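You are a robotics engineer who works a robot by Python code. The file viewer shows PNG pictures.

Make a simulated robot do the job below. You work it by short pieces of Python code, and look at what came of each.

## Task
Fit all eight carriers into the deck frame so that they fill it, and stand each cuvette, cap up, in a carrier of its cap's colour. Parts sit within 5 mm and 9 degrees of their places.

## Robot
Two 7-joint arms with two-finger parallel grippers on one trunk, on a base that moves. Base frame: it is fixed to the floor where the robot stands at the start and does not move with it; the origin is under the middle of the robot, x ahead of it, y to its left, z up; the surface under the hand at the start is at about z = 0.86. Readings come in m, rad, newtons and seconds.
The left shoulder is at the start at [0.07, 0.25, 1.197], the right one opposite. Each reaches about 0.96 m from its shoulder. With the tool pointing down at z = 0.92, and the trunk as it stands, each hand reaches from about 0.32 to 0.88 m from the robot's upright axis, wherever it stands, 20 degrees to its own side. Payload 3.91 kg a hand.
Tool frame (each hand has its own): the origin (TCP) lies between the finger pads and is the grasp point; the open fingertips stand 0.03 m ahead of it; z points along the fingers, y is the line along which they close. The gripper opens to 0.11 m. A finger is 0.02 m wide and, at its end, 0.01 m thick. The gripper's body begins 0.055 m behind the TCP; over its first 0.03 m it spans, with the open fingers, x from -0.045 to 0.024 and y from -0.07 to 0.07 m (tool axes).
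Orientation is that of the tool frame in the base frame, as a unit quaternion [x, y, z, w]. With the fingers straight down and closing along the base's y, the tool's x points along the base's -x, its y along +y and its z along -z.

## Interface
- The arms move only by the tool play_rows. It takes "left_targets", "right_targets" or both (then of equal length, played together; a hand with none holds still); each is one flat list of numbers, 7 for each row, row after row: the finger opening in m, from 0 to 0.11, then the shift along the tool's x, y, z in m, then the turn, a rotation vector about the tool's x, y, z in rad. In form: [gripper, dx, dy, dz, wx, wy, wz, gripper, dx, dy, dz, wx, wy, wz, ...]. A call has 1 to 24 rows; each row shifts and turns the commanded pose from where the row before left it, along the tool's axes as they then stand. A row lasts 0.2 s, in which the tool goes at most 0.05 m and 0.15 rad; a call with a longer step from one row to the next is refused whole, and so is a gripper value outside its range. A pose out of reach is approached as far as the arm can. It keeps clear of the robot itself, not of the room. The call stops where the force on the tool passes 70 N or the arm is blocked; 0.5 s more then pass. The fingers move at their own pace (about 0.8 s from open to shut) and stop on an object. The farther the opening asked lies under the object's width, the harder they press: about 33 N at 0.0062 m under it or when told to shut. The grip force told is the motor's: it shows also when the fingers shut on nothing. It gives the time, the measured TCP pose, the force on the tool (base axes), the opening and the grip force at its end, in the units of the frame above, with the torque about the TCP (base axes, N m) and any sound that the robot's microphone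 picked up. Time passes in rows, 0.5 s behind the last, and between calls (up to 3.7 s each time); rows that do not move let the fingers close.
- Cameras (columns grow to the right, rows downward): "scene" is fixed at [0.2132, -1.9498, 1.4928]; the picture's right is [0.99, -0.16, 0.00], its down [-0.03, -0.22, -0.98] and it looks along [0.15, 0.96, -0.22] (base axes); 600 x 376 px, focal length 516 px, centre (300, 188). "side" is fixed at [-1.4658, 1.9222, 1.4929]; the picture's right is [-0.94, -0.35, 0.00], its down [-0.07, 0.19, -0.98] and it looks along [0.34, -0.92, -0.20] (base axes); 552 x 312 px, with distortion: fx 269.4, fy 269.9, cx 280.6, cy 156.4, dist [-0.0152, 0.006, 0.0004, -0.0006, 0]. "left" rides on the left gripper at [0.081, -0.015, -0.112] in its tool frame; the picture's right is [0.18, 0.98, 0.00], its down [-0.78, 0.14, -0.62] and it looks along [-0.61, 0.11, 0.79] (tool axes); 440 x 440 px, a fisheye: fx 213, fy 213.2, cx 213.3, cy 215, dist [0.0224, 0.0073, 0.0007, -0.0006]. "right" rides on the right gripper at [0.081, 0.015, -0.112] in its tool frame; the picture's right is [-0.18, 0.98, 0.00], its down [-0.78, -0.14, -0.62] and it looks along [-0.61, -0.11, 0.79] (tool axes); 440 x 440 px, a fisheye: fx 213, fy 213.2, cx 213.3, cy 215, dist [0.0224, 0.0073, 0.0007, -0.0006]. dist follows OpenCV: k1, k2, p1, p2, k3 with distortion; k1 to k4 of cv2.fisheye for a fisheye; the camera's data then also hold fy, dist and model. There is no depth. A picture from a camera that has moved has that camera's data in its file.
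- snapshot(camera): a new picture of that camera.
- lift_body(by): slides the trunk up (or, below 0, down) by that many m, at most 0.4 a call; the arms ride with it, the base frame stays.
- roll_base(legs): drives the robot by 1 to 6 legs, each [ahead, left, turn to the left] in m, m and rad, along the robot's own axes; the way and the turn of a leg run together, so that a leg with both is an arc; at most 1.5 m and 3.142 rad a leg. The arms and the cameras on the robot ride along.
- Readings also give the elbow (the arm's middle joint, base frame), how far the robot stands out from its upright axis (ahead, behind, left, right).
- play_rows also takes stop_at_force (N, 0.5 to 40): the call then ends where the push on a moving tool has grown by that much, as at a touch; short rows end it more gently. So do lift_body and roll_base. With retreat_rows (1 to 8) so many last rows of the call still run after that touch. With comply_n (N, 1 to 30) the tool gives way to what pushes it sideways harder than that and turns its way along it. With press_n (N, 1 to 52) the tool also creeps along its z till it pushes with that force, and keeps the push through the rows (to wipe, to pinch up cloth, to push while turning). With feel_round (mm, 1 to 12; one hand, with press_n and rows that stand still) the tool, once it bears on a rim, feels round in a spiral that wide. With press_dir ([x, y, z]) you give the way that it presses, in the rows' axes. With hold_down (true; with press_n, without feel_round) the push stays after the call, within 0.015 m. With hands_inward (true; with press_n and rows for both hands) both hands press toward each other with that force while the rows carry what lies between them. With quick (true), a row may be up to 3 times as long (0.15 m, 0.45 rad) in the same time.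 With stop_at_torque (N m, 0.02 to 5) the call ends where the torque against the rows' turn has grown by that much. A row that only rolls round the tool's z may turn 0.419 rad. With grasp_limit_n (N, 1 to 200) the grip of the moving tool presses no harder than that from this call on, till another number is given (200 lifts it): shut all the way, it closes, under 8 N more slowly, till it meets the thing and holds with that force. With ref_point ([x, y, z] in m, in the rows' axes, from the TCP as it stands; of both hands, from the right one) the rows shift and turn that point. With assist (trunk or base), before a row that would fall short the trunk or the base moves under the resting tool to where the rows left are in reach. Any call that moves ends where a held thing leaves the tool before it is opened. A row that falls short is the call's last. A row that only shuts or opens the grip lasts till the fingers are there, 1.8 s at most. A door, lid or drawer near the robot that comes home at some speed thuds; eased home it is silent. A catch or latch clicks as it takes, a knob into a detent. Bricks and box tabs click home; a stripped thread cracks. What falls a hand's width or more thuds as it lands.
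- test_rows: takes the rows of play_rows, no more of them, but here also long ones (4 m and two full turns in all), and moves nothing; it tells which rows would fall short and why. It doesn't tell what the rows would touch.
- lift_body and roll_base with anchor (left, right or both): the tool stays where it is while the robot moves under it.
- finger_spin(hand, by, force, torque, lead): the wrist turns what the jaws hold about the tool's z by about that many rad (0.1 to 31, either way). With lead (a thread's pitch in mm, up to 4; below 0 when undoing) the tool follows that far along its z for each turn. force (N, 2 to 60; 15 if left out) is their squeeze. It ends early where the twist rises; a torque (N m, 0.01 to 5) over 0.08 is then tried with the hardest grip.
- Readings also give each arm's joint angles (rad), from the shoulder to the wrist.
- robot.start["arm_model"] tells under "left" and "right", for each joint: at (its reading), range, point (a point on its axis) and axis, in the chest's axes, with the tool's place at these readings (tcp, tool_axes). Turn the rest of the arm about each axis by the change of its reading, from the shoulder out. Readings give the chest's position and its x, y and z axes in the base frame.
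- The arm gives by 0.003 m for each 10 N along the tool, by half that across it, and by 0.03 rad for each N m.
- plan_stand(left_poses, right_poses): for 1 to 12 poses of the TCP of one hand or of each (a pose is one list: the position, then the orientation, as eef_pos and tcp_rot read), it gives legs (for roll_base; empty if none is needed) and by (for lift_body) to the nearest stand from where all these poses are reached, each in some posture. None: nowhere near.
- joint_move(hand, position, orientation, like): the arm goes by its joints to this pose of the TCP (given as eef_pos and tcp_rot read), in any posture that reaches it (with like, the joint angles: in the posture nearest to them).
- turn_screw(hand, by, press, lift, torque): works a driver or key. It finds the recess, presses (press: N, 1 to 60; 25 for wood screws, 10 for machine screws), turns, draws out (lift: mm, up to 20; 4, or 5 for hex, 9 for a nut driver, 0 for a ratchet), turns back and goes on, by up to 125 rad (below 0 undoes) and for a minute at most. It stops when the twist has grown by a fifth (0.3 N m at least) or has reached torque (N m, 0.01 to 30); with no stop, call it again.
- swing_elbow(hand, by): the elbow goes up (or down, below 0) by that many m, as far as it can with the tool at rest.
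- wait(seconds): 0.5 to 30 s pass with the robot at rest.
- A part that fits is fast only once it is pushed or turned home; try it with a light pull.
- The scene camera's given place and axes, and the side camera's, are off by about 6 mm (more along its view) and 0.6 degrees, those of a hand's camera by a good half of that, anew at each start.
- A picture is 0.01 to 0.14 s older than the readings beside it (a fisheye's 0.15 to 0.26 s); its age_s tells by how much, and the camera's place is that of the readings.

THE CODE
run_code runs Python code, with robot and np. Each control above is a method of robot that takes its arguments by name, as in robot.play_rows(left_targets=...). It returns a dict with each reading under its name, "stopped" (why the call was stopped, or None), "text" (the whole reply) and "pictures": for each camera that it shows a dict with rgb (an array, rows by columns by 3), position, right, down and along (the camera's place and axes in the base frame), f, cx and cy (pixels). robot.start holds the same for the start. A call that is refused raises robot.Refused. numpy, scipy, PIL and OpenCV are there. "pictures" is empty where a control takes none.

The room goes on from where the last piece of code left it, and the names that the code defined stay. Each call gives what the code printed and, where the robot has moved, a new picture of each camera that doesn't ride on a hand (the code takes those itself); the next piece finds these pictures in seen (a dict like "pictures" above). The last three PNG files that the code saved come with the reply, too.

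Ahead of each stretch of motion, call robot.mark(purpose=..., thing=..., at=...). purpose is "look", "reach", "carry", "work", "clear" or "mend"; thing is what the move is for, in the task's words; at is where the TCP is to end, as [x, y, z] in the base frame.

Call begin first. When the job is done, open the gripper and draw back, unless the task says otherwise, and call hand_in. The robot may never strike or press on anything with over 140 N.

Request:
begin()

```text
The code runs in /workdir/runs/start0.
time: 0.0
left_eef_pos: [0.486, 0.2944, 1.1269]
left_tcp_rot: [0.0, 1.0, 0.0, -0.002]
left_ft_force: [-0.2, -0.3, 0.8]
left_ft_torque: [-0.04, -0.01, 0.0]
left_finger_gap: 0.1098
left_gripper_force: 0.0
left_joint angles: [1.353, 0.988, -0.951, 2.061, 1.672, -2.011, 1.058]
left_elbow: [0.3007, 0.5759, 1.1567]
right_eef_pos: [0.4923, -0.0984, 1.1671]
right_tcp_rot: [0.0, 1.0, 0.001, -0.002]
right_ft_force: [-0.1, -1.1, 0.0]
right_ft_torque: [0.01, 0.01, 0.03]
right_finger_gap: 0.1099
right_gripper_force: 0.1
right_joint angles: [1.883, 0.586, -1.499, 1.932, -1.241, 1.703, -1.765]
right_elbow: [0.3983, -0.4564, 1.3056]
trunk travel left (down, up): [-0.632, 0.308]
robot x, y, heading: [0.0041, -0.0037, 0.003]
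stands out: [0.541, 0.29, 0.659, 0.523]
chest position: [0.0049, 0.0006, 1.1979]
chest axes: [[1.0, 0.0, -0.0037], [0.0, 1.0, -0.0007], [0.0037, 0.0007, 1.0]]
at 0 s; pictures: scene, side
```

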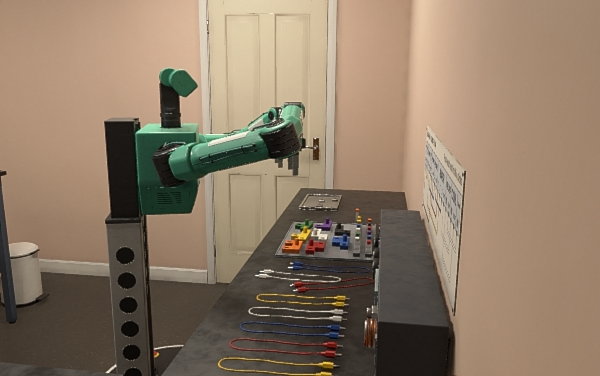

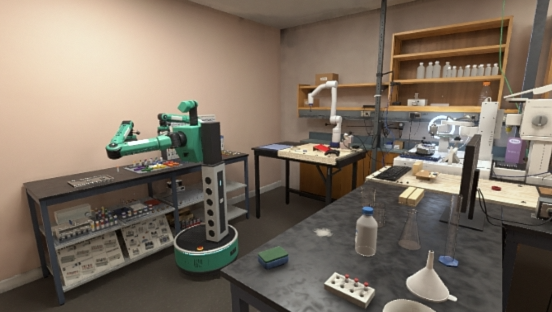

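```python
import json
from PIL import Image
print(robot.start.keys())
for k,v in robot.start.items():
    if k not in('pictures','text'): print(k, v)
L=robot.snapshot(camera='left'); R=robot.snapshot(camera='right')
print(L['text']); print(L['pictures'].keys())
for n,r in (('left',L),('right',R)):
    p=r['pictures'][n]
    print({k:v for k,v in p.items() if k!='rgb'})
    Image.fromarray(p['rgb']).resize((880,880),Image.LANCZOS).save(n+'.png')
s=robot.start['pictures']['scene']['rgb']
Image.fromarray(s[180:300,250:410]).resize((1280,960),Image.LANCZOS).save('sc.png')
```

```text
dict_keys(['stopped', 'text', 'time', 'left_eef_pos', 'left_tcp_rot', 'left_ft_force', 'left_ft_torque', 'left_finger_gap', 'left_gripper_force', 'left_joint angles', 'left_elbow', 'right_eef_pos', 'right_tcp_rot', 'right_ft_force', 'right_ft_torque', 'right_finger_gap', 'right_gripper_force', 'right_joint angles', 'right_elbow', 'trunk travel left (down, up)', 'robot x, y, heading', 'stands out', 'chest position', 'chest axes', 'pictures', 'arm_model'])
stopped None
time 0.0
left_eef_pos [0.486, 0.2944, 1.1269]
left_tcp_rot [0.0, 1.0, 0.0, -0.002]
left_ft_force [-0.2, -0.3, 0.8]
left_ft_torque [-0.04, -0.01, 0.0]
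left_finger_gap 0.1098
left_gripper_force 0.0
left_joint angles [1.353, 0.988, -0.951, 2.061, 1.672, -2.011, 1.058]
left_elbow [0.3007, 0.5759, 1.1567]
right_eef_pos [0.4923, -0.0984, 1.1671]
right_tcp_rot [0.0, 1.0, 0.001, -0.002]
right_ft_force [-0.1, -1.1, 0.0]
right_ft_torque [0.01, 0.01, 0.03]
right_finger_gap 0.1099
right_gripper_force 0.1
right_joint angles [1.883, 0.586, -1.499, 1.932, -1.241, 1.703, -1.765]
right_elbow [0.3983, -0.4564, 1.3056]
trunk travel left (down, up) [-0.632, 0.308]
robot x, y, heading [0.0041, -0.0037, 0.003]
stands out [0.541, 0.29, 0.659, 0.523]
chest position [0.0049, 0.0006, 1.1979]
chest axes [[1.0, 0.0, -0.0037], [0.0, 1.0, -0.0007], [0.0037, 0.0007, 1.0]]
arm_model {'left': {'at': [1.35333, 0.98733, -0.9512, 2.06054, 1.6715, -2.01027, 1.05802], 'range': [[-1.15192, 2.96706], [-0.40143, 2.56563], [-2.56563, 2.56563], [0.03491, 2.51327], [-2.86234, 2.86234], [-2.00713, 2.00713], [-3.00197, 3.00197]], 'point': [[0.0655, 0.1736, 0.0007], [0.0655, 0.2492, 0.0007], [0.1301, 0.3493, -0.0132], [0.2966, 0.5741, -0.0373], [0.3658, 0.4912, 0.0153], [0.4769, 0.2928, 0.123], [0.4772, 0.2928, 0.068]], 'axis': [[0.0, -1.0, -0.0007], [0.2121, -0.0007, 0.9772], [-0.5383, -0.8347, 0.1163], [0.3009, -0.3193, -0.8986], [-0.4415, 0.7886, -0.428], [-0.8713, -0.4907, -0.0055], [-0.0062, -0.0002, 1.0]], 'slides': [False, False, False, False, False, False, False], 'tcp': [0.478, 0.2929, -0.067], 'tool_axes': [[-1.0, -0.0001, -0.0062], [-0.0001, 1.0, 0.0002], [0.0062, 0.0002, -1.0]]}, 'right': {'at': [1.88321, 0.58695, -1.49959, 1.93173, -1.24128, 1.70257, -1.76505], 'range': [[-1.15192, 2.96706], [-0.40143, 2.56563], [-2.56563, 2.56563], [0.03491, 2.51327], [-2.86234, 2.86234], [-2.00713, 2.00713], [-3.00197, 3.00197]], 'point': [[0.0655, -0.1752, 0.0005],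 [0.0655, -0.2508, 0.0004], [0.1605, -0.3173, 0.0314], [0.3921, -0.4558, 0.1086], [0.4331, -0.3452, 0.1309], [0.4812, -0.1005, 0.1645], [0.4815, -0.1005, 0.1095]], 'axis': [[0.0, -1.0, -0.0007], [0.3109, 0.0006, -0.9504], [0.7913, -0.554, 0.2585], [-0.3477, -0.0599, 0.9357], [0.1911, 0.9725, 0.1333], [-0.9811, 0.1936, -0.0063], [0.0065, 0.0006, -1.0]], 'slides': [False, False, False, False, False, False, False], 'tcp': [0.4824, -0.1004, -0.0255], 'tool_axes': [[-1.0, 0.0006, -0.0065], [0.0006, 1.0, 0.0006], [0.0065, 0.0006, -1.0]]}}
taken
dict_keys(['left'])
{'position': array([0.4065, 0.2805, 1.2385]), 'right': array([-1.789e-01,  9.839e-01, -7.000e-04]), 'down': array([0.7765, 0.1416, 0.614 ]), 'along': array([ 0.6042,  0.1093, -0.7893]), 'f': 213.0, 'cx': 213.3, 'cy': 215.0, 'fy': 213.2, 'dist': array([ 0.0224,  0.0073,  0.0007, -0.0006]), 'model': 'fisheye', 'age_s': 0.196}
{'position': array([ 0.4114, -0.0838,  1.2803]), 'right': array([ 0.1782,  0.984 , -0.0014]), 'down': array([ 0.7766, -0.1398,  0.6143]), 'along': array([ 0.6043, -0.1106, -0.7891]), 'f': 213.0, 'cx': 213.3, 'cy': 215.0, 'fy': 213.2, 'dist': array([ 0.0224,  0.0073,  0.0007, -0.0006]), 'model': 'fisheye', 'age_s': 0.233}
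at 0 s; pictures: left.png, right.png, sc.png
```

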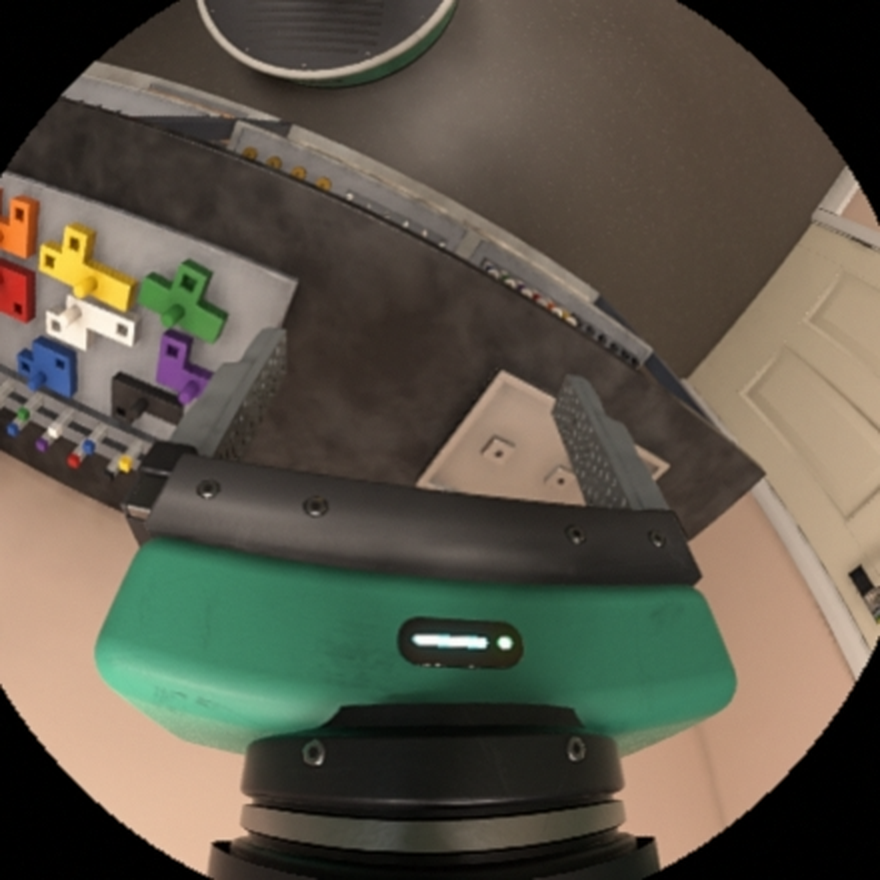

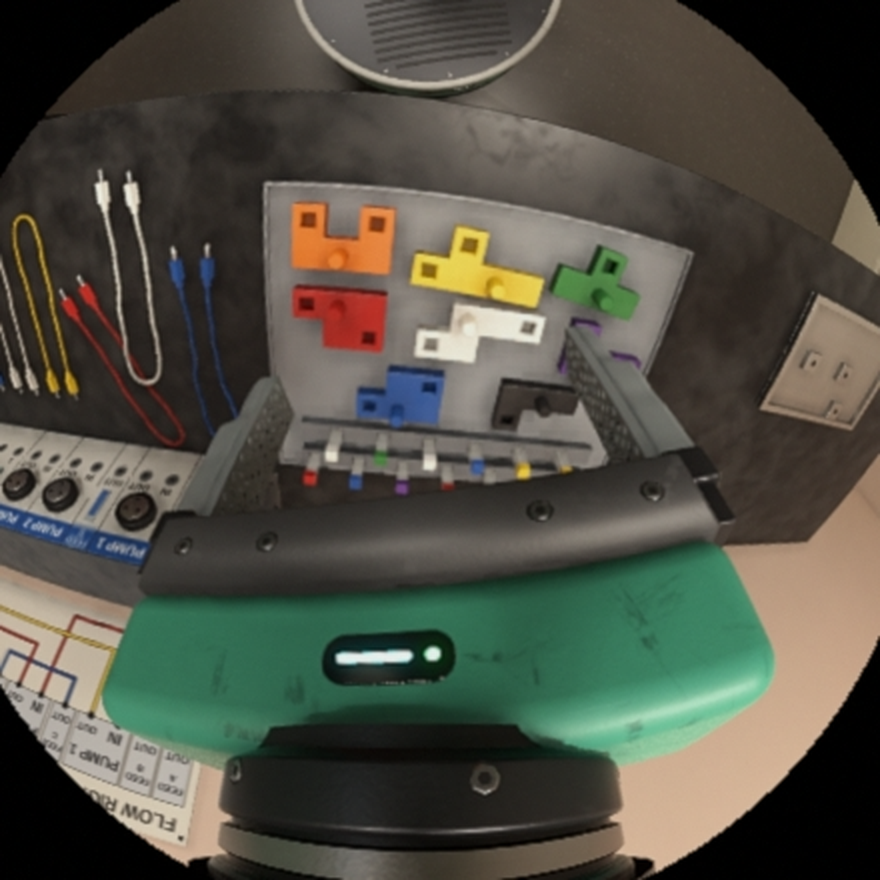

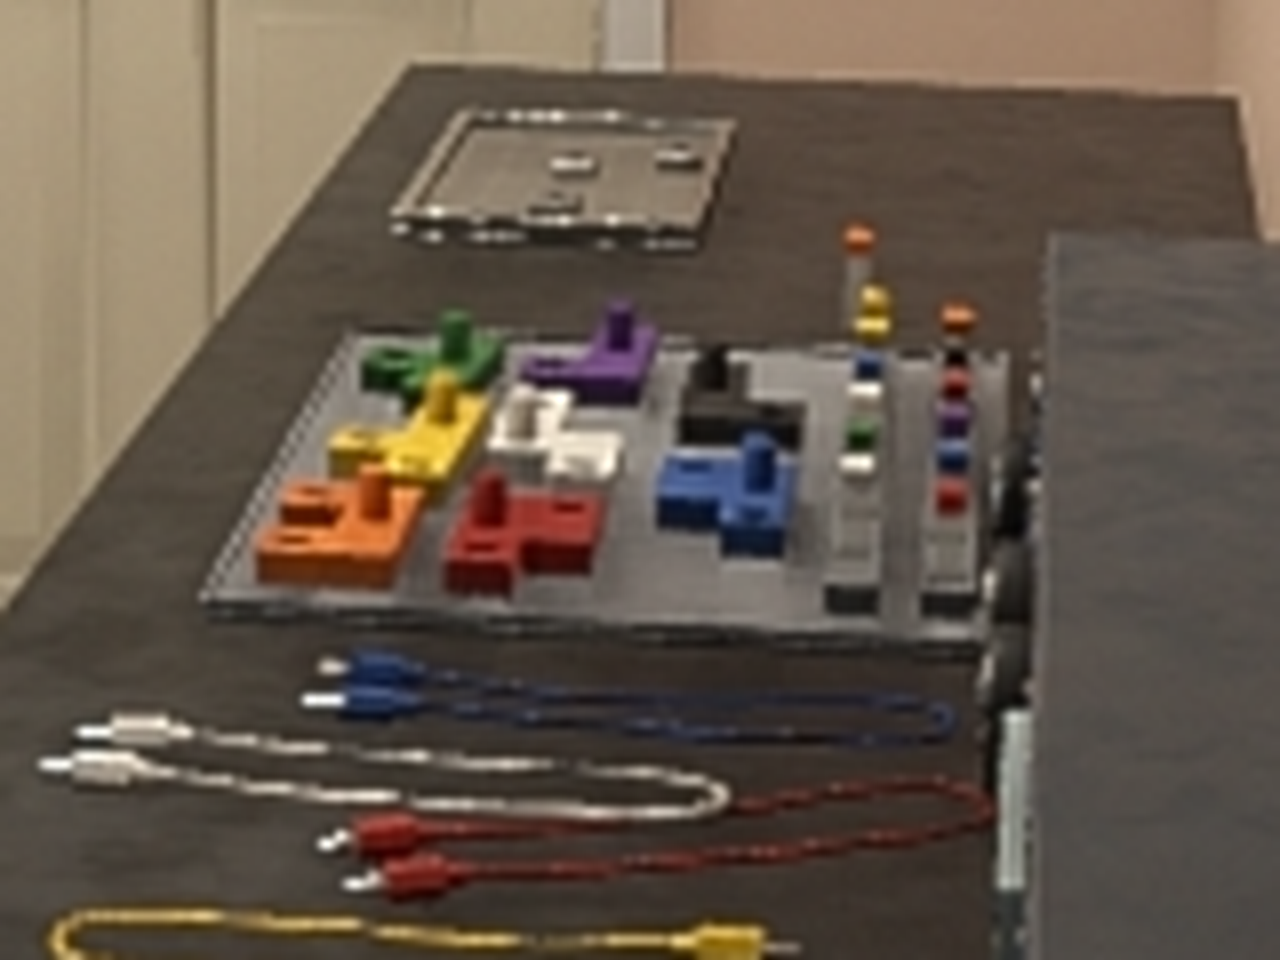

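```python
import cv2
from scipy.spatial.transform import Rotation as Rot
from PIL import ImageDraw
def camR(p): return np.stack([p['right'],p['down'],p['along']],1)
def proj(p,P):
    P=np.asarray(P,float); sh=P.shape[:-1]
    c=(P.reshape(-1,3)-p['position'])@camR(p)
    fy=p.get('fy',p['f'])
    if p.get('model')=='fisheye':
        r=np.hypot(c[:,0],c[:,1]); th=np.arctan2(r,c[:,2]); k=p['dist']
        td=th*(1+k[0]*th**2+k[1]*th**4+k[2]*th**6+k[3]*th**8)
        s=td/np.maximum(r,1e-12); x=c[:,0]*s; y=c[:,1]*s
    else:
        x=c[:,0]/c[:,2]; y=c[:,1]/c[:,2]
        if 'dist' in p and p['dist'] is not None:
            k1,k2,p1,p2,k3=p['dist']; r2=x*x+y*y; f=1+k1*r2+k2*r2**2+k3*r2**3
            x,y=x*f+2*p1*x*y+p2*(r2+2*x*x), y*f+p1*(r2+2*y*y)+2*p2*x*y
    return np.stack([p['f']*x+p['cx'],fy*y+p['cy']],1).reshape(sh+(2,))
def ray(p,uv):
    uv=np.asarray(uv,float); fy=p.get('fy',p['f'])
    x=(uv[...,0]-p['cx'])/p['f']; y=(uv[...,1]-p['cy'])/fy
    if p.get('model')=='fisheye':
        td=np.hypot(x,y); th=td.copy(); k=p['dist']
        for i in range(20): th=td/(1+k[0]*th**2+k[1]*th**4+k[2]*th**6+k[3]*th**8)
        s=np.sin(th)/np.maximum(td,1e-12); d=np.stack([x*s,y*s,np.cos(th)],-1)
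    else:
        d=np.stack([x,y,np.ones_like(x)],-1); d/=np.linalg.norm(d,axis=-1,keepdims=True)
    return d@camR(p).T
def unproj(p,uv,z):
    d=ray(p,uv); t=(z-p['position'][2])/d[...,2]
    return p['position']+d*t[...,None]
def ortho(p,xr,yr,z,res=0.0005,grid=0.05,interp=cv2.INTER_CUBIC):
    # picture: up = +x, left = +y
    xs=np.arange(xr[1],xr[0],-res); ys=np.arange(yr[1],yr[0],-res)
    X,Y=np.meshgrid(xs,ys,indexing='ij')
    uv=proj(p,np.stack([X,Y,np.full_like(X,z)],-1)).astype(np.float32)
    im=cv2.remap(p['rgb'],uv[...,0],uv[...,1],interp)
    im=Image.fromarray(im)
    if grid:
        d=ImageDraw.Draw(im)
        for x in np.arange(np.ceil(xr[0]/grid)*grid,xr[1],grid):
            r=(xr[1]-x)/res; d.line([(0,r),(12,r)],fill=(0,255,255)); d.text((14,r-5),'%.2f'%x,fill=(0,255,255))
            for y in np.arange(np.ceil(yr[0]/grid)*grid,yr[1],grid):
                c=(yr[1]-y)/res; d.line([(c-2,r),(c+2,r)],fill=(0,255,255)); d.line([(c,r-2),(c,r+2)],fill=(0,255,255))
        for y in np.arange(np.ceil(yr[0]/grid)*grid,yr[1],grid):
            c=(yr[1]-y)/res; d.line([(c,0),(c,12)],fill=(0,255,255)); d.text((c-10,14),'%.2f'%y,fill=(0,255,255))
    return im
def tri(obs):
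    A=np.zeros((3,3));b=np.zeros(3)
    for p,uv in obs:
        d=ray(p,uv); M=np.eye(3)-np.outer(d,d); A+=M; b+=M@p['position']
    P=np.linalg.solve(A,b)
    return P,[np.round(proj(p,P)-uv,1) for p,uv in obs]
def crop(p,u0,v0,u1,v1,s=8):
    return Image.fromarray(p['rgb'][v0:v1,u0:u1]).resize(((u1-u0)*s,(v1-v0)*s),Image.BICUBIC)
L0=L['pictures']['left']; R0=R['pictures']['right']; S0=robot.start['pictures']['scene']; D0=robot.start['pictures']['side']
ortho(R0,(0.33,0.78),(-0.25,0.25),0.88).save('a.png')
ortho(L0,(0.33,0.78),(-0.1,0.75),0.87,res=0.0007).save('b.png')
ortho(R0,(0.33,0.78),(0.25,0.8),0.87).save('c.png')
```

```text
at 0 s; pictures: a.png, b.png, c.png
```

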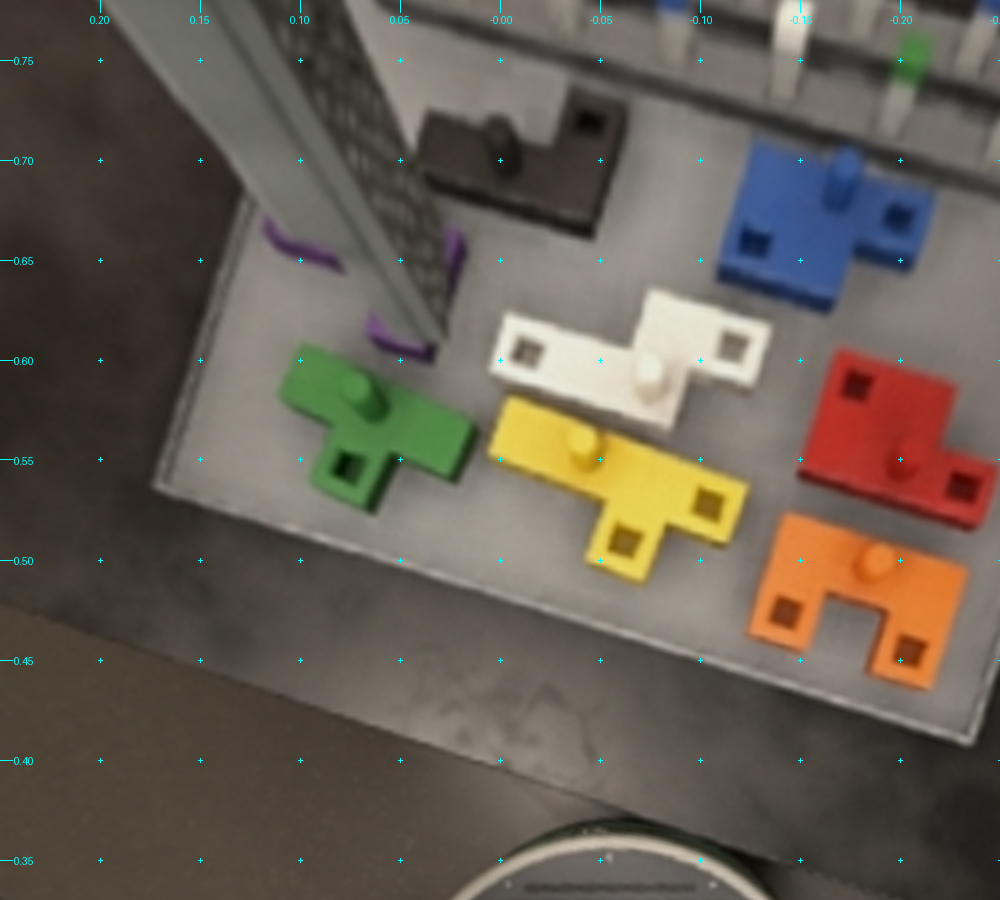

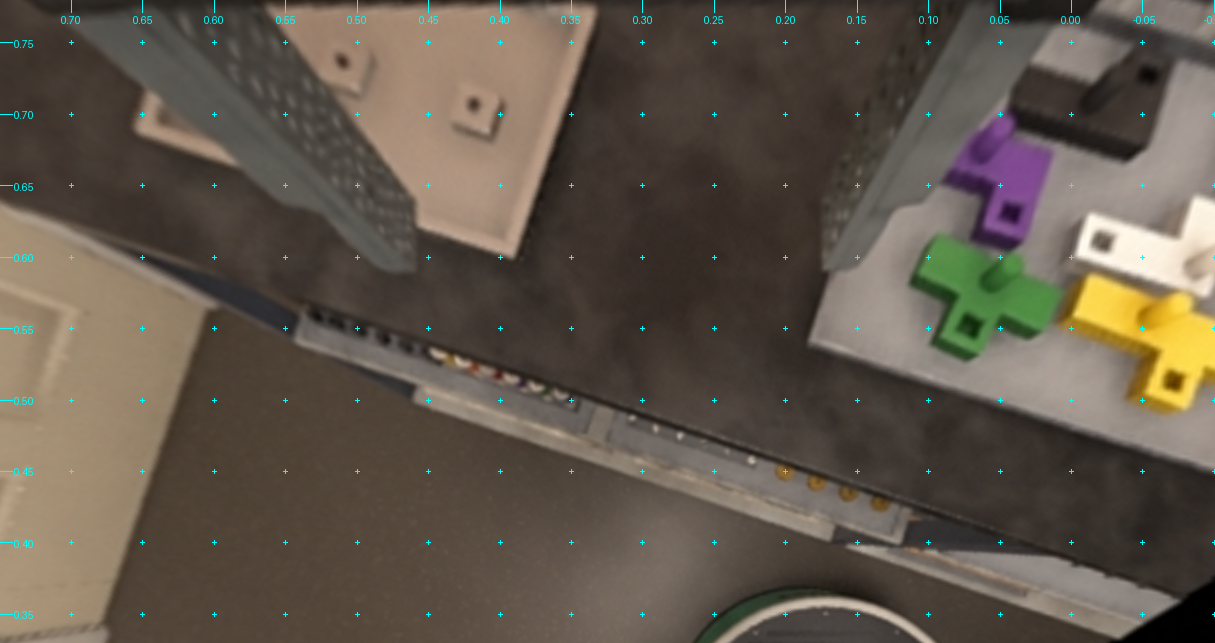

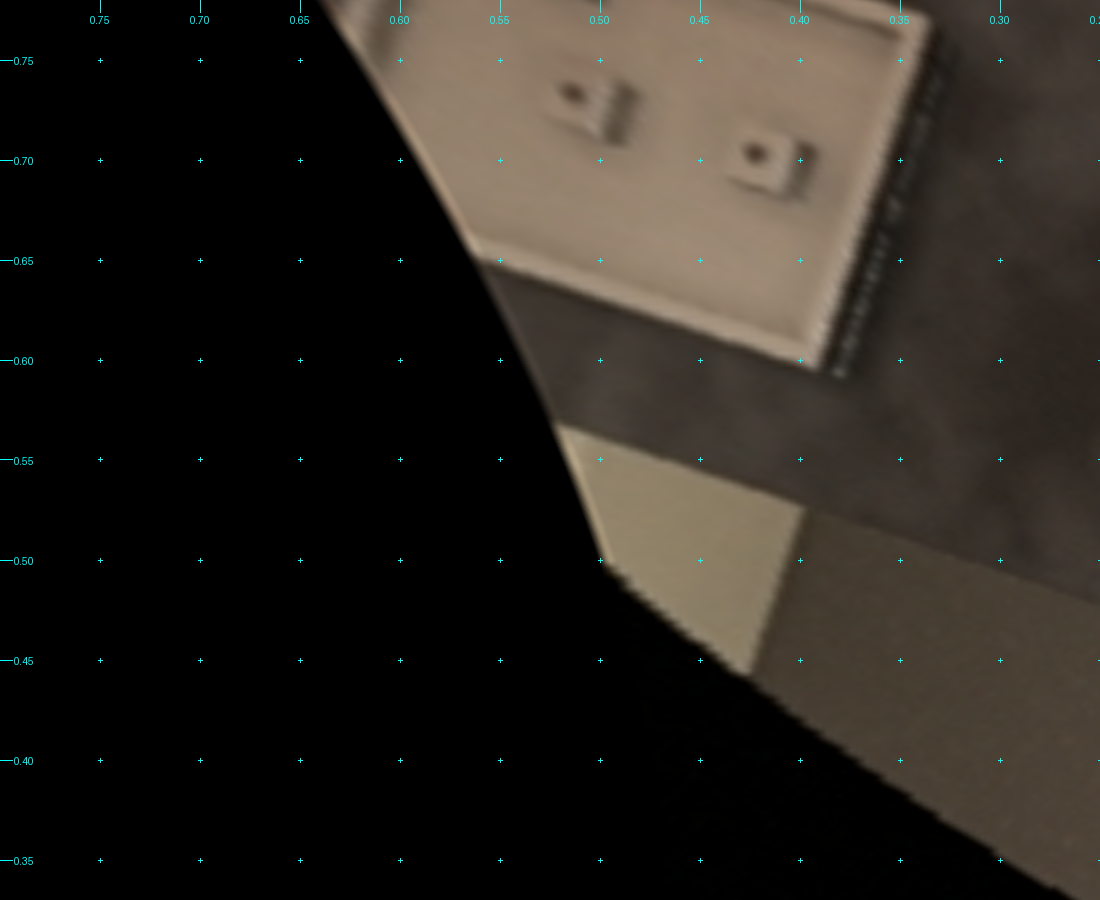

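```python
TH=np.radians(-17.5)
def T2B(a,b,z=None):
    c,s=np.cos(TH),np.sin(TH); x=c*a-s*b; y=s*a+c*b
    return np.array([x,y]) if z is None else np.stack([x,y,z+0*x],-1)
def B2T(P):
    c,s=np.cos(TH),np.sin(TH); P=np.asarray(P,float); Q=P.copy()
    Q[...,0]=c*P[...,0]+s*P[...,1]; Q[...,1]=-s*P[...,0]+c*P[...,1]; return Q
def orthoT(p,xr,yr,z,res=0.0005,grid=0.05,gain=1.0):
    xs=xr[1]-res*np.arange(int(round((xr[1]-xr[0])/res))); ys=yr[1]-res*np.arange(int(round((yr[1]-yr[0])/res)))
    X,Y=np.meshgrid(xs,ys,indexing='ij')
    uv=proj(p,T2B(X,Y,z)).astype(np.float32)
    im=cv2.remap(p['rgb'],uv[...,0],uv[...,1],cv2.INTER_CUBIC)
    if gain!=1: im=np.clip(im*gain,0,255).astype(np.uint8)
    im=Image.fromarray(im)
    if grid:
        d=ImageDraw.Draw(im)
        for x in np.arange(np.ceil(xr[0]/grid)*grid,xr[1],grid):
            r=(xr[1]-x)/res; d.line([(0,r),(12,r)],fill=(0,255,255)); d.text((14,r-5),'%.2f'%x,fill=(0,255,255))
            for y in np.arange(np.ceil(yr[0]/grid)*grid,yr[1],grid):
                c=(yr[1]-y)/res; d.line([(c-2,r),(c+2,r)],fill=(0,255,255)); d.line([(c,r-2),(c,r+2)],fill=(0,255,255))
        for y in np.arange(np.ceil(yr[0]/grid)*grid,yr[1],grid):
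            c=(yr[1]-y)/res; d.line([(c,0),(c,12)],fill=(0,255,255)); d.text((c-10,14),'%.2f'%y,fill=(0,255,255))
    return im
orthoT(R0,(0.40,0.72),(0.5,0.9),0.87,res=0.0004).save('a.png')
orthoT(L0,(0.40,0.95),(-0.15,0.9),0.87,res=0.0008).save('b.png')
orthoT(R0,(0.40,0.95),(-0.35,0.4),0.88,res=0.0006).save('c.png')
```

```text
at 0 s; pictures: a.png, b.png, c.png
```

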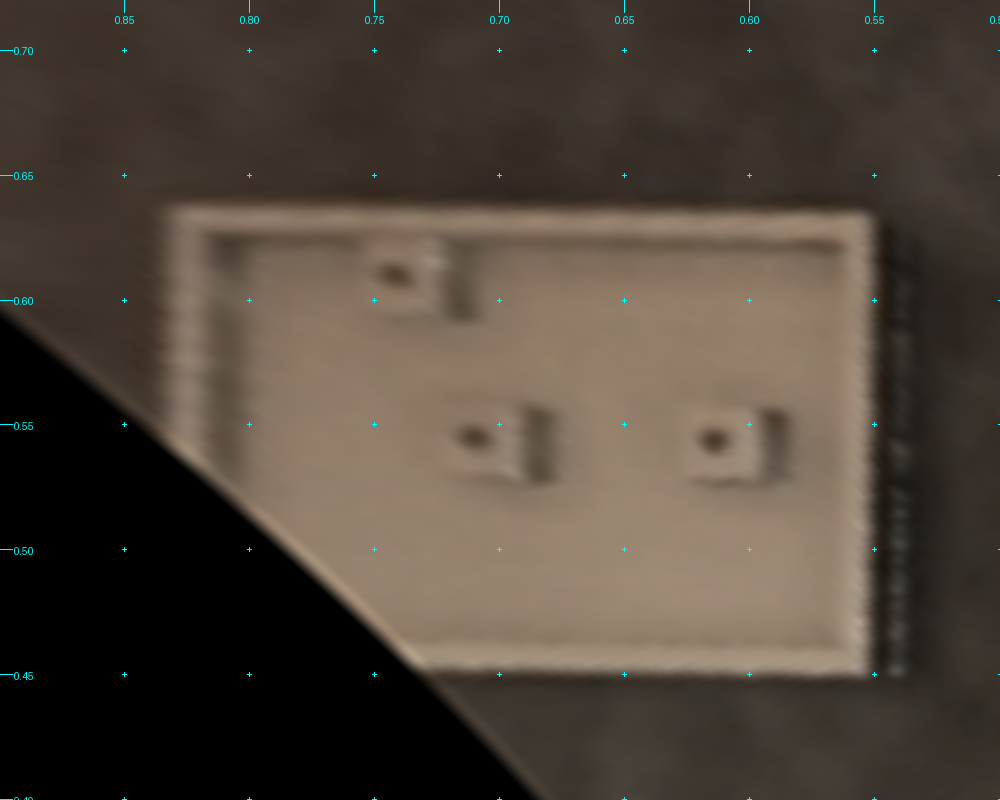

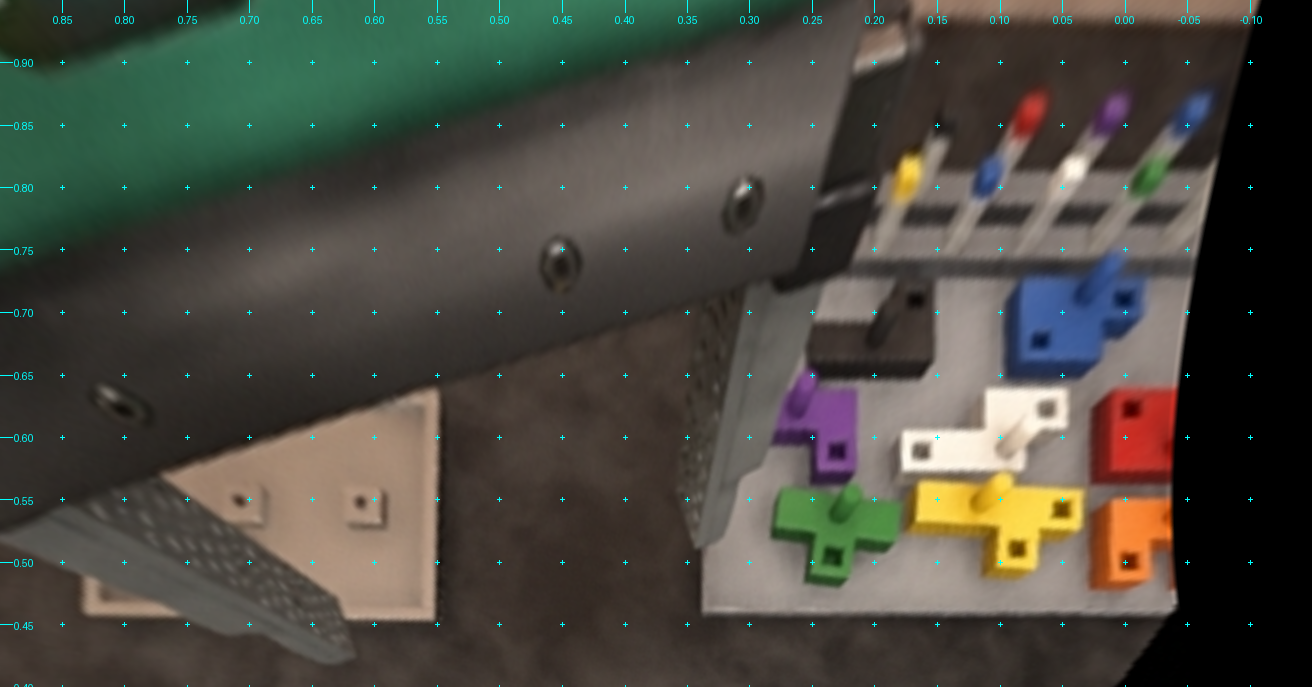

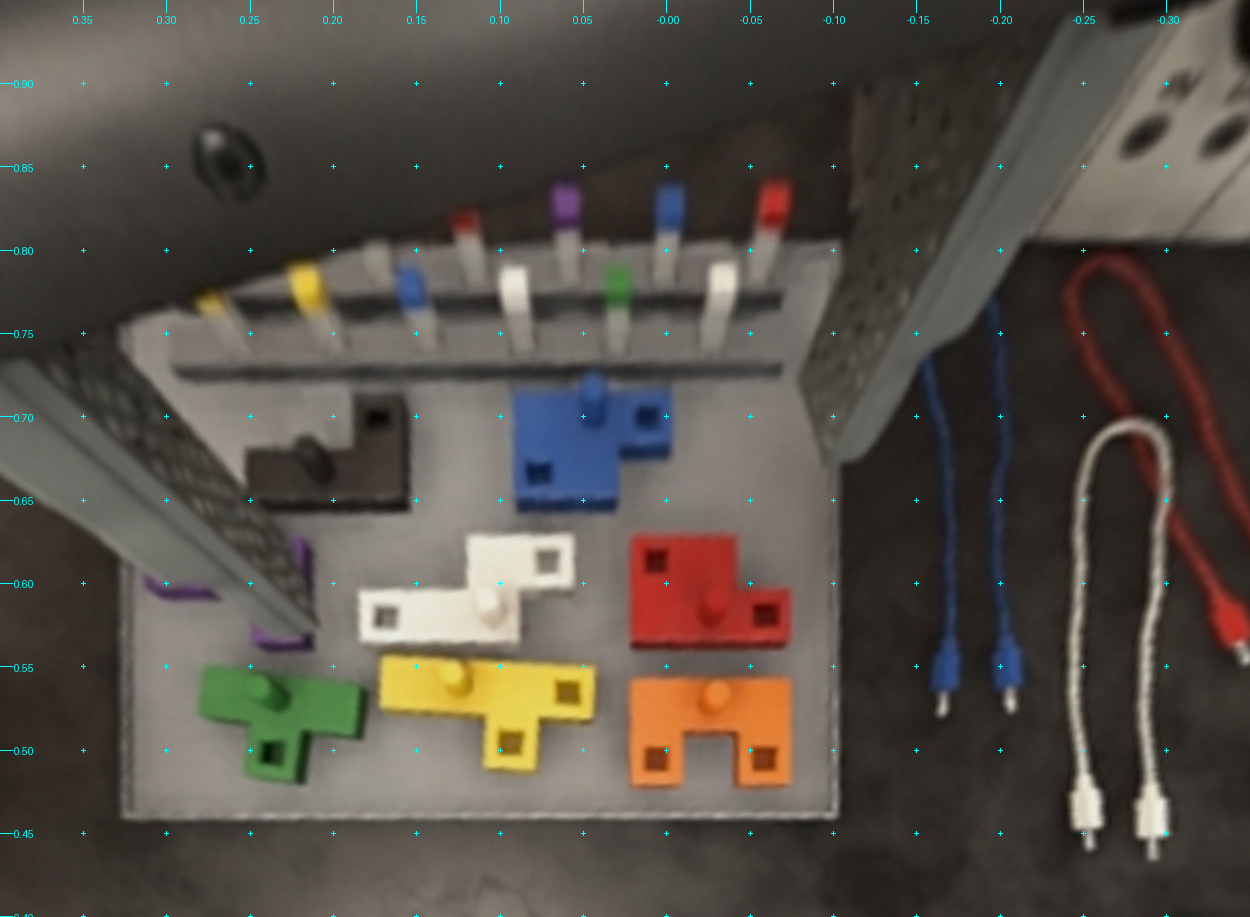

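```python
PCS={
'orange':dict(c=[(0,0),(0,1),(0,-1),(-1,1),(-1,-1)],w=[(-1,1),(-1,-1)],k=(0.527,-0.027,0)),
'yellow':dict(c=[(0,1),(0,0),(0,-1),(0,-2),(-1,-1)],w=[(0,-2),(-1,-1)],k=(0.538,0.122,-3)),
'green':dict(c=[(0,1),(0,0),(0,-1),(-1,0)],w=[(-1,0)],k=(0.53,0.231,-8)),
'red':dict(c=[(0,0),(0,1),(0,-1),(1,0),(1,1)],w=[(0,-1),(1,1)],k=(0.581,-0.027,0)),
'white':dict(c=[(0,0),(0,1),(0,2),(1,0),(1,-1)],w=[(0,2),(1,-1)],k=(0.581,0.104,0)),
'purple':dict(c=[(0,1),(0,0),(0,-1),(-1,-1)],w=[(-1,-1)],k=(0.613,0.263,0)),
'black':dict(c=[(0,1),(0,0),(0,-1),(1,-1)],w=[(1,-1)],k=(0.667,0.205,0)),
'blue':dict(c=[(0,0),(0,1),(0,-1),(-1,0),(-1,1)],w=[(0,-1),(-1,1)],k=(0.70,0.044,0))}
BL={(2,1),(2,4),(4,5)}
def rot(c,r):
    i,j=c
    for _ in range(r%4): i,j=-j,i
    return (i,j)
def solve(BL):
    free={(i,j) for i in range(5) for j in range(8)}-BL; sols=[]
    def rec(free,rem,cur):
        if not free: sols.append(dict(cur)); return
        t=min(free,key=lambda c:(c[1],c[0]))
        for n in rem:
            for r in range(4):
                cs=[rot(c,r) for c in PCS[n]['c']]
                for c in cs:
                    o=(t[0]-c[0],t[1]-c[1]); S={(o[0]+x,o[1]+y) for x,y in cs}
                    if S<=free: rec(free-S,rem-{n},cur+[(n,(o,r))])
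    rec(free,set(PCS),[]); return sols
sols=solve(BL); print(len(sols))
def show(s):
    G=[['## ']*8 for _ in range(5)]
    for n,(o,r) in s.items():
        for c in PCS[n]['c']:
            q=rot(c,r); ch={'black':'K'}.get(n,n[0].upper())
            G[o[0]+q[0]][o[1]+q[1]]=ch+('* ' if c==(0,0) else 'o ' if c in PCS[n]['w'] else '  ')
    for i in range(4,-1,-1): print(''.join(G[i][::-1]))
    print({n:v for n,v in s.items()});print()
for s in sols: show(s)
crop(S0,335,195,385,265,16).save('a.png')
crop(D0,55,145,195,200,9).save('b.png')
crop(L0,0,160,110,270,9).save('c.png')
```

```text
1
P  Po ## W  Wo K  K* K  
P* Wo W  W* G  Ko Oo O  
P  Ro Bo ## G* Go ## O* 
R  R* B* B  G  Yo Oo O  
Ro R  B  Bo Yo Y  Y* Y  
{'yellow': ((0, 1), 2), 'orange': ((2, 0), 3), 'black': ((4, 1), 2), 'green': ((2, 3), 1), 'white': ((3, 4), 0), 'blue': ((1, 5), 1), 'red': ((1, 6), 1), 'purple': ((3, 7), 1)}
at 0 s; pictures: a.png, b.png, c.png
```

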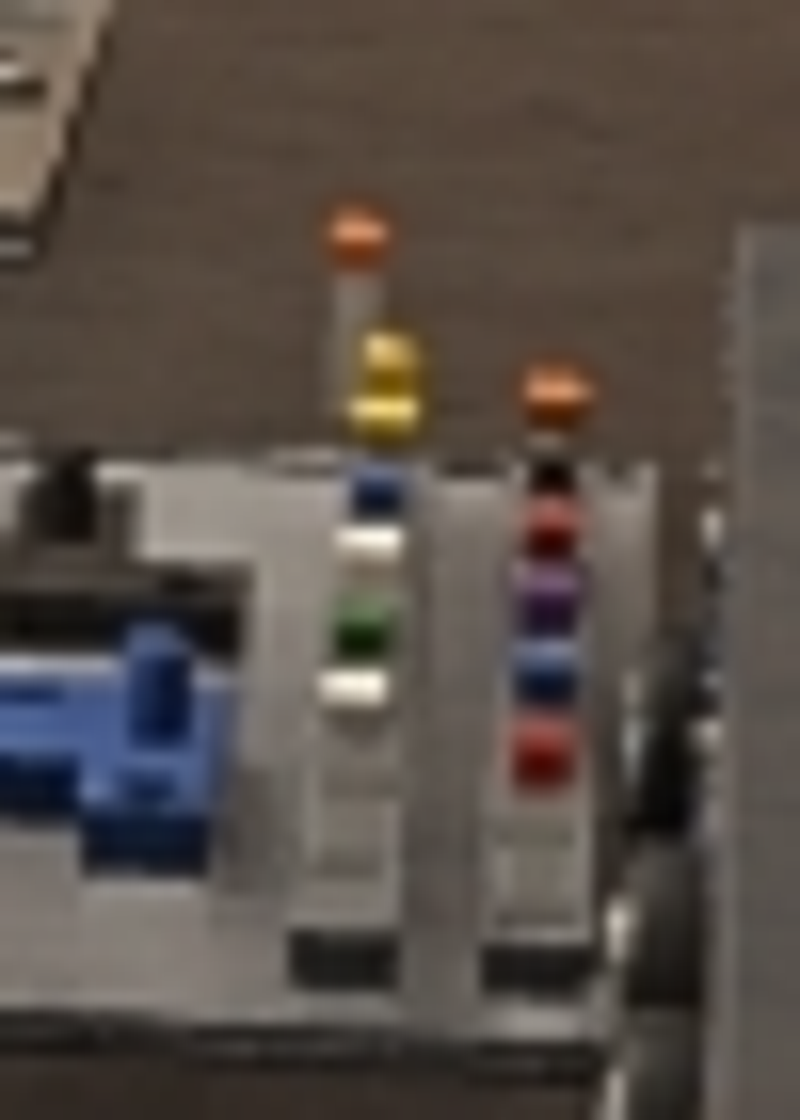

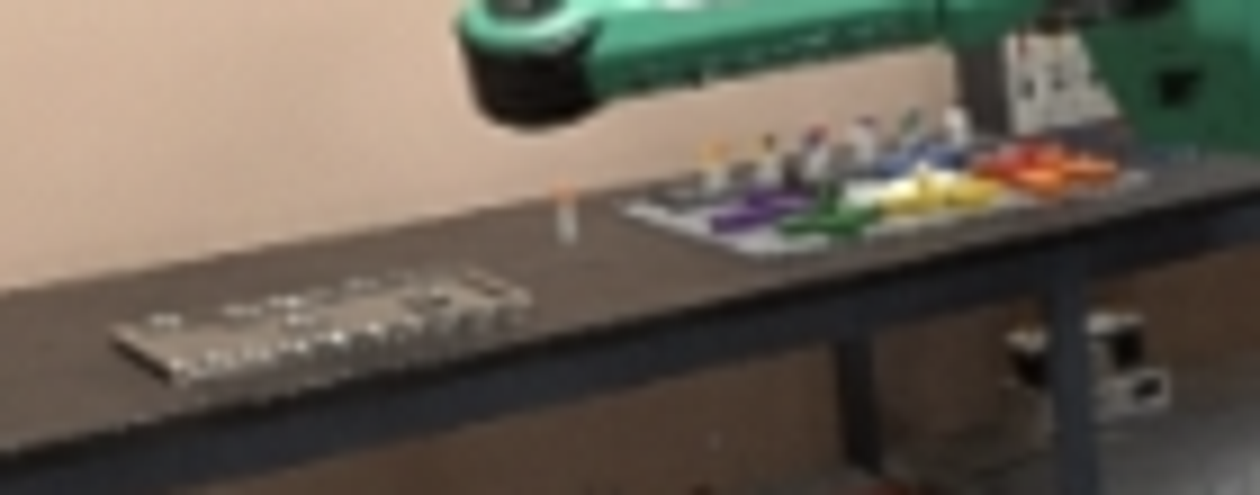

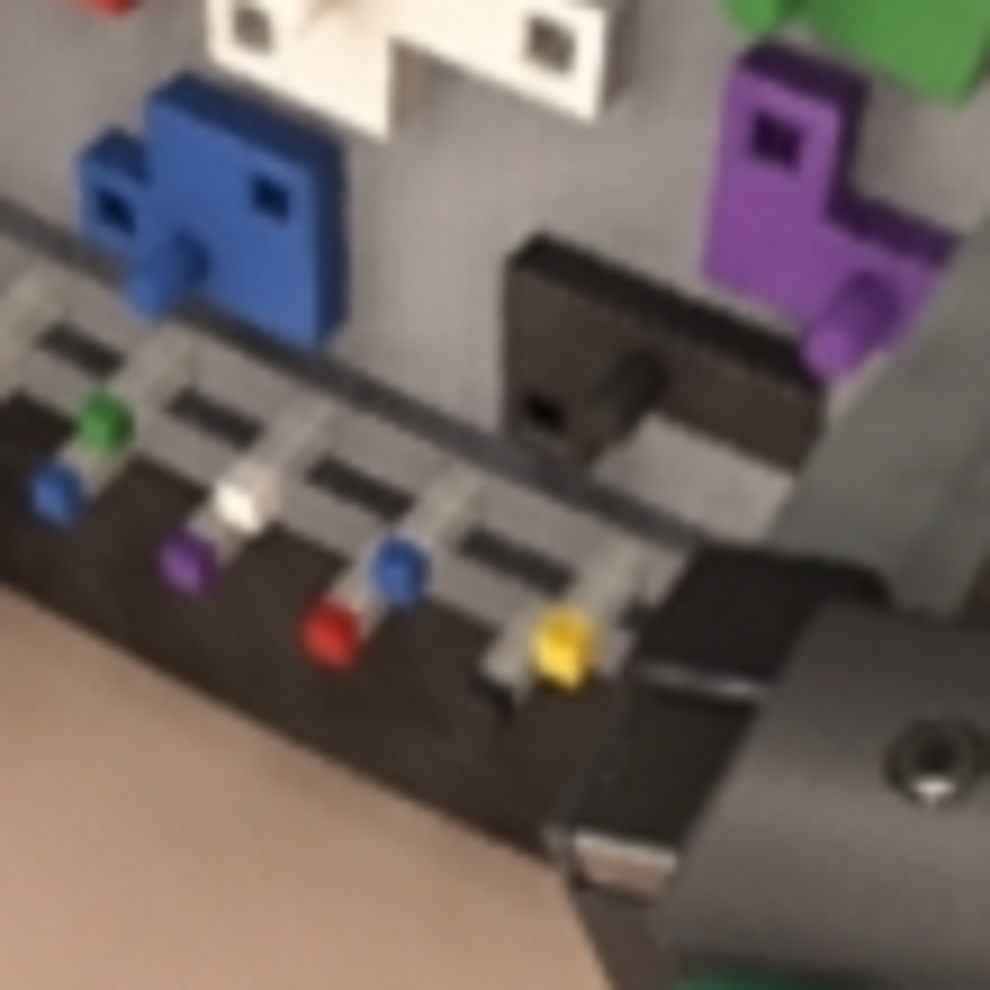

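```python
SOL=sols[0]
# rough triangulation
def oT(p,a,b,z): return proj(p,T2B(np.array(a),np.array(b),z))
def rep(n,obs):
    P,e=tri(obs); print(n,np.round(B2T(P),4),e)
bL=lambda c,r: oT(L0,0.95-r*0.0008,0.9-c*0.0008,0.87)
cR=lambda c,r: oT(R0,0.95-r*0.0006,0.4-c*0.0006,0.88)
aR=lambda c,r: oT(R0,0.72-r*0.0004,0.9-c*0.0004,0.87)
rep('white well',[(L0,bL(921,452)),(R0,cR(385,616))])
rep('yellow well',[(L0,bL(1017,549)),(R0,cR(511,743))])
rep('blue well',[(L0,bL(1040,341)),(R0,cR(538,472))])
rep('block1',[(L0,bL(360,503)),(R0,aR(713,440))])
rep('block2',[(L0,bL(240,501)),(R0,aR(473,437))])
rep('yellow cap',[(L0,np.array([562/9-.5,160+650/9-.5])),(R0,cR(306,285)),(S0,np.array([335+385/16-.5,195+418/16-.5]))])
rep('blue cap back',[(L0,np.array([57/9-.5,160+495/9-.5])),(R0,cR(671,206)),(S0,np.array([335+545/16-.5,195+672/16-.5]))])
rep('free orange cap',[(S0,np.array([335+358/16-.5,195+238/16-.5])),(D0,np.array([55+563/9-.5,145+197/9-.5]))])
for z in (0.86,): print('free cuv foot',B2T(unproj(D0,np.array([55+569/9-.5,145+241/9-.5]),z)),B2T(unproj(S0,np.array([335+350/16-.5,195+425/16-.5]),z)))
for z in (0.96,0.98,1.0,1.02): print('box corner',z,B2T(unproj(S0,np.array([381.,209.]),z)))
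print('table edge',B2T(unproj(S0,np.array([301.,188.]),0.86)),B2T(unproj(S0,np.array([404.,192.]),0.86)),B2T(unproj(S0,np.array([250.,256.]),0.86)))
AM=robot.start['arm_model']
def fk(hand,q):
    m=AM[hand]; Rm=np.eye(3); t=np.zeros(3); pts=[]
    for i in range(7):
        ax=np.array(m['axis'][i]); ax=ax/np.linalg.norm(ax); p=np.array(m['point'][i])
        pts.append(Rm@p+t)
        Ri=Rot.from_rotvec(ax*(q[i]-m['at'][i])).as_matrix()
        t=Rm@(p-Ri@p)+t; Rm=Rm@Ri
    return Rm@np.array(m['tcp'])+t, Rm@np.array(m['tool_axes']).T, pts
from scipy.optimize import least_squares
def Rdown(yaw): return Rot.from_euler('z',yaw).as_matrix()@np.diag([-1.,1,-1])
def ik(hand,P,Rt,q0):
    rg=np.array(AM[hand]['range'])
    def f(q):
        p,Rr,_=fk(hand,q); return np.r_[(p-P)*10,Rot.from_matrix(Rr@Rt.T).as_rotvec()*3,0.01*(q-q0)[:6]]
    r=least_squares(f,np.clip(q0,rg[:,0]+1e-3,rg[:,1]-1e-3),bounds=(rg[:,0],rg[:,1]))
    return r.x,np.linalg.norm(r.fun[:6])
def teststand(hand,a0,b0,hd,zc):
    q0=np.array(AM[hand]['at']); print(hand,a0,b0,hd,zc)
    for a,b,z,yw in [(0.527,-0.027,0.915,0),(0.785,-0.055,0.95,0),(0.785,-0.055,1.02,0),(0.53,0.23,0.915,0),(0.53,0.23,1.0,-90),(0.477,0.6,0.915,90),(0.477,0.8,0.95,0),(0.575,0.8,0.915,90),(0.606,0.77,1.0,0)]:
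        h=np.radians(hd); Rz=Rot.from_euler('z',-h).as_matrix()
        P=Rz@np.array([a-a0,b-b0,z-zc]); q,e=ik(hand,P,Rdown(np.radians(yw)-h),q0)
        print((a,b,z,yw),np.round(q,2),round(e,3),'elbow z',round(fk(hand,q)[2][3][2]+zc,3))
teststand('left',0.04,0.07,-15,1.28)
teststand('right',0.04,0.52,17.5,1.28)
```

```text
white well [0.5808 0.1691 0.8796] [array([ 0. , -0.1]), array([-0. ,  0.1])]
yellow well [0.5051 0.0937 0.879 ] [array([ 0. , -0.3]), array([0. , 0.3])]
blue well [0.6667 0.0771 0.8803] [array([ 0., -0.]), array([-0.,  0.])]
block1 [0.5431 0.6082 0.8755] [array([ 0. , -0.4]), array([0.1, 0.3])]
block2 [0.544  0.7018 0.8763] [array([ 0. , -0.4]), array([0.1, 0.3])]
yellow cap [0.7362 0.1999 0.9189] [array([-0.9, -1.9]), array([ 1. , -2.3]), array([ 2. , -1.3])]
blue cap back [0.7796 0.0037 0.9183] [array([-0.7, -1.9]), array([ 0.8, -2.2]), array([ 2.2, -1.6])]
free orange cap [0.7134 0.4131 0.9022] [array([ 0., -0.]), array([ 0.6, -0. ])]
free cuv foot [0.69417795 0.41966732 0.86      ] [0.71385113 0.37431394 0.86      ]
box corner 0.96 [0.81556836 0.21684817 0.96      ]
box corner 0.98 [0.8145954  0.14131157 0.98      ]
box corner 1.0 [0.81362244 0.06577497 1.        ]
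box corner 1.02 [ 0.81264947 -0.00976163  1.02      ]
table edge [0.38075939 0.98587549 0.86      ] [0.94450448 0.97058392 0.86      ] [ 0.3618554  -0.11901471  0.86      ]
left 0.04 0.07 -15 1.28
(0.527, -0.027, 0.915, 0) [ 1.03  0.4  -1.39  1.79  1.08 -1.63  1.59] 0.0 elbow z 1.092
(0.785, -0.055, 0.95, 0) [ 1.26  0.13 -1.31  0.82  1.2  -1.52  0.92] 0.0 elbow z 1.166
(0.785, -0.055, 1.02, 0) [ 1.34  0.16 -1.28  0.89  1.24 -1.62  0.95] 0.0 elbow z 1.198
(0.53, 0.23, 0.915, 0) [ 0.85  1.06 -1.25  2.13  1.12 -1.48  1.3 ] 0.0 elbow z 1.146
(0.53, 0.23, 1.0, -90) [ 0.97  1.09 -1.16  2.22  1.28 -1.63 -0.24] 0.0 elbow z 1.175
(0.477, 0.6, 0.915, 90) [ 1.05  1.85 -1.69  1.94  1.47 -0.94  1.95] 0.0 elbow z 1.323
(0.477, 0.8, 0.95, 0) [ 1.22  1.89 -1.77  1.42  1.78 -1.07 -0.27] 0.0 elbow z 1.315
(0.575, 0.8, 0.915, 90) [ 0.91  1.62 -1.51  1.12  1.89 -1.06  1.25] 0.0 elbow z 1.282
(0.606, 0.77, 1.0, 0) [ 1.06  1.66 -1.39  1.22  1.72 -1.28 -0.19] 0.0 elbow z 1.291
right 0.04 0.52 17.5 1.28
(0.527, -0.027, 0.915, 0) [ 1.49  1.85 -1.99  1.8  -1.67  1.09 -2.86] 0.0 elbow z 1.279
(0.785, -0.055, 0.95, 0) [ 1.26  1.29 -1.55  1.05 -1.57  1.27 -3.  ] 0.367 elbow z 1.242
(0.785, -0.055, 1.02, 0) [ 1.46  1.33 -1.62  1.09 -1.57  1.39 -3.  ] 0.339 elbow z 1.266
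(0.53, 0.23, 0.915, 0) [ 1.41  1.45 -1.94  2.16 -1.9   1.15 -2.06] 0.0 elbow z 1.263
(0.53, 0.23, 1.0, -90) [ 1.54  1.54 -1.83  2.25 -1.75  1.35 -0.53] 0.0 elbow z 1.274
(0.477, 0.6, 0.915, 90) [ 1.38  0.46 -1.86  1.97 -1.88  1.31 -2.83] 0.0 elbow z 1.208
(0.477, 0.8, 0.95, 0) [ 1.45 -0.02 -1.8   1.47 -1.67  1.33 -1.32] 0.0 elbow z 1.229
(0.575, 0.8, 0.915, 90) [ 1.51 -0.03 -1.98  1.29 -1.57  1.15 -3.  ] 0.298 elbow z 1.251
(0.606, 0.77, 1.0, 0) [ 1.52  0.08 -1.75  1.28 -1.56  1.39 -1.63] 0.0 elbow z 1.258
at 0 s; pictures: none, as the robot has not moved
```

```python
x0,y0,h0=robot.start['robot x, y, heading']
tgt=T2B(0.03,0.07); hd=TH+np.radians(-22); th=hd-h0
d=Rot.from_euler('z',-h0).as_matrix()[:2,:2]@(tgt-np.array([x0,y0]))
V=np.array([[np.sin(th),-(1-np.cos(th))],[1-np.cos(th),np.sin(th)]])/th
leg=np.linalg.solve(V,d); print(leg,th)
robot.mark(purpose='reach',thing='white carrier',at=[float(v) for v in T2B(np.array(0.581),np.array(0.104),0.92)])
r=robot.lift_body(by=0.06)
r=robot.roll_base(legs=[[float(leg[0]),float(leg[1]),float(th)]]); print(r['text']); last=r
PICS=[]
def snap(tag,cam='left'):
    s=robot.snapshot(camera=cam); p=s['pictures'][cam]; p['tag']=tag; p['cam']=cam; p['rd']={k:v for k,v in last.items() if k not in('pictures','text')}; p['snapkeys']={k:v for k,v in s.items() if k!='pictures'}
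    PICS.append(p); return p
L1=snap('stand'); R1=snap('stand','right'); print(L1['snapkeys'])
print(B2T(r['left_eef_pos']),B2T(r['right_eef_pos']))
crop(L1,0,0,440,440,2).save('a.png'); crop(R1,0,0,440,440,2).save('b.png')
orthoT(L1,(0.40,0.85),(-0.15,0.9),0.88,res=0.0007).save('c.png')
```

```text
[0.02267972 0.07467016] -0.6924050545377601
time: 3.5
left_eef_pos: [0.6099, -0.0221, 1.1867]
left_tcp_rot: [0.338, 0.941, 0.001, -0.001]
left_ft_force: [1.1, 0.3, 0.1]
left_ft_torque: [0.02, 0.0, -0.01]
left_finger_gap: 0.1098
left_gripper_force: 0.1
left_joint angles: [1.36, 0.988, -0.955, 2.059, 1.677, -2.011, 1.059]
left_elbow: [0.6442, 0.3124, 1.2194]
right_eef_pos: [0.3627, -0.3289, 1.2269]
right_tcp_rot: [0.338, 0.941, 0.0, -0.001]
right_ft_force: [0.4, -0.6, 0.0]
right_ft_torque: [0.05, -0.02, -0.01]
right_finger_gap: 0.1099
right_gripper_force: 0.1
right_joint angles: [1.887, 0.586, -1.501, 1.93, -1.237, 1.702, -1.766]
right_elbow: [0.0637, -0.5421, 1.3627]
trunk travel left (down, up): [-0.691, 0.249]
robot x, y, heading: [0.0447, 0.0612, -0.692]
stands out: [0.542, 0.29, 0.659, 0.523]
chest position: [0.0511, 0.0573, 1.255]
chest axes: [[0.7718, -0.6359, -0.0043], [0.6359, 0.7718, -0.0004], [0.0036, -0.0024, 1.0]]
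{'stopped': None, 'text': 'taken', 'taken': ''}
[0.58831757 0.16232332 1.1867    ] [ 0.44481528 -0.20461151  1.2269    ]
at 3 s; pictures: scene, side, a.png, b.png, c.png
```

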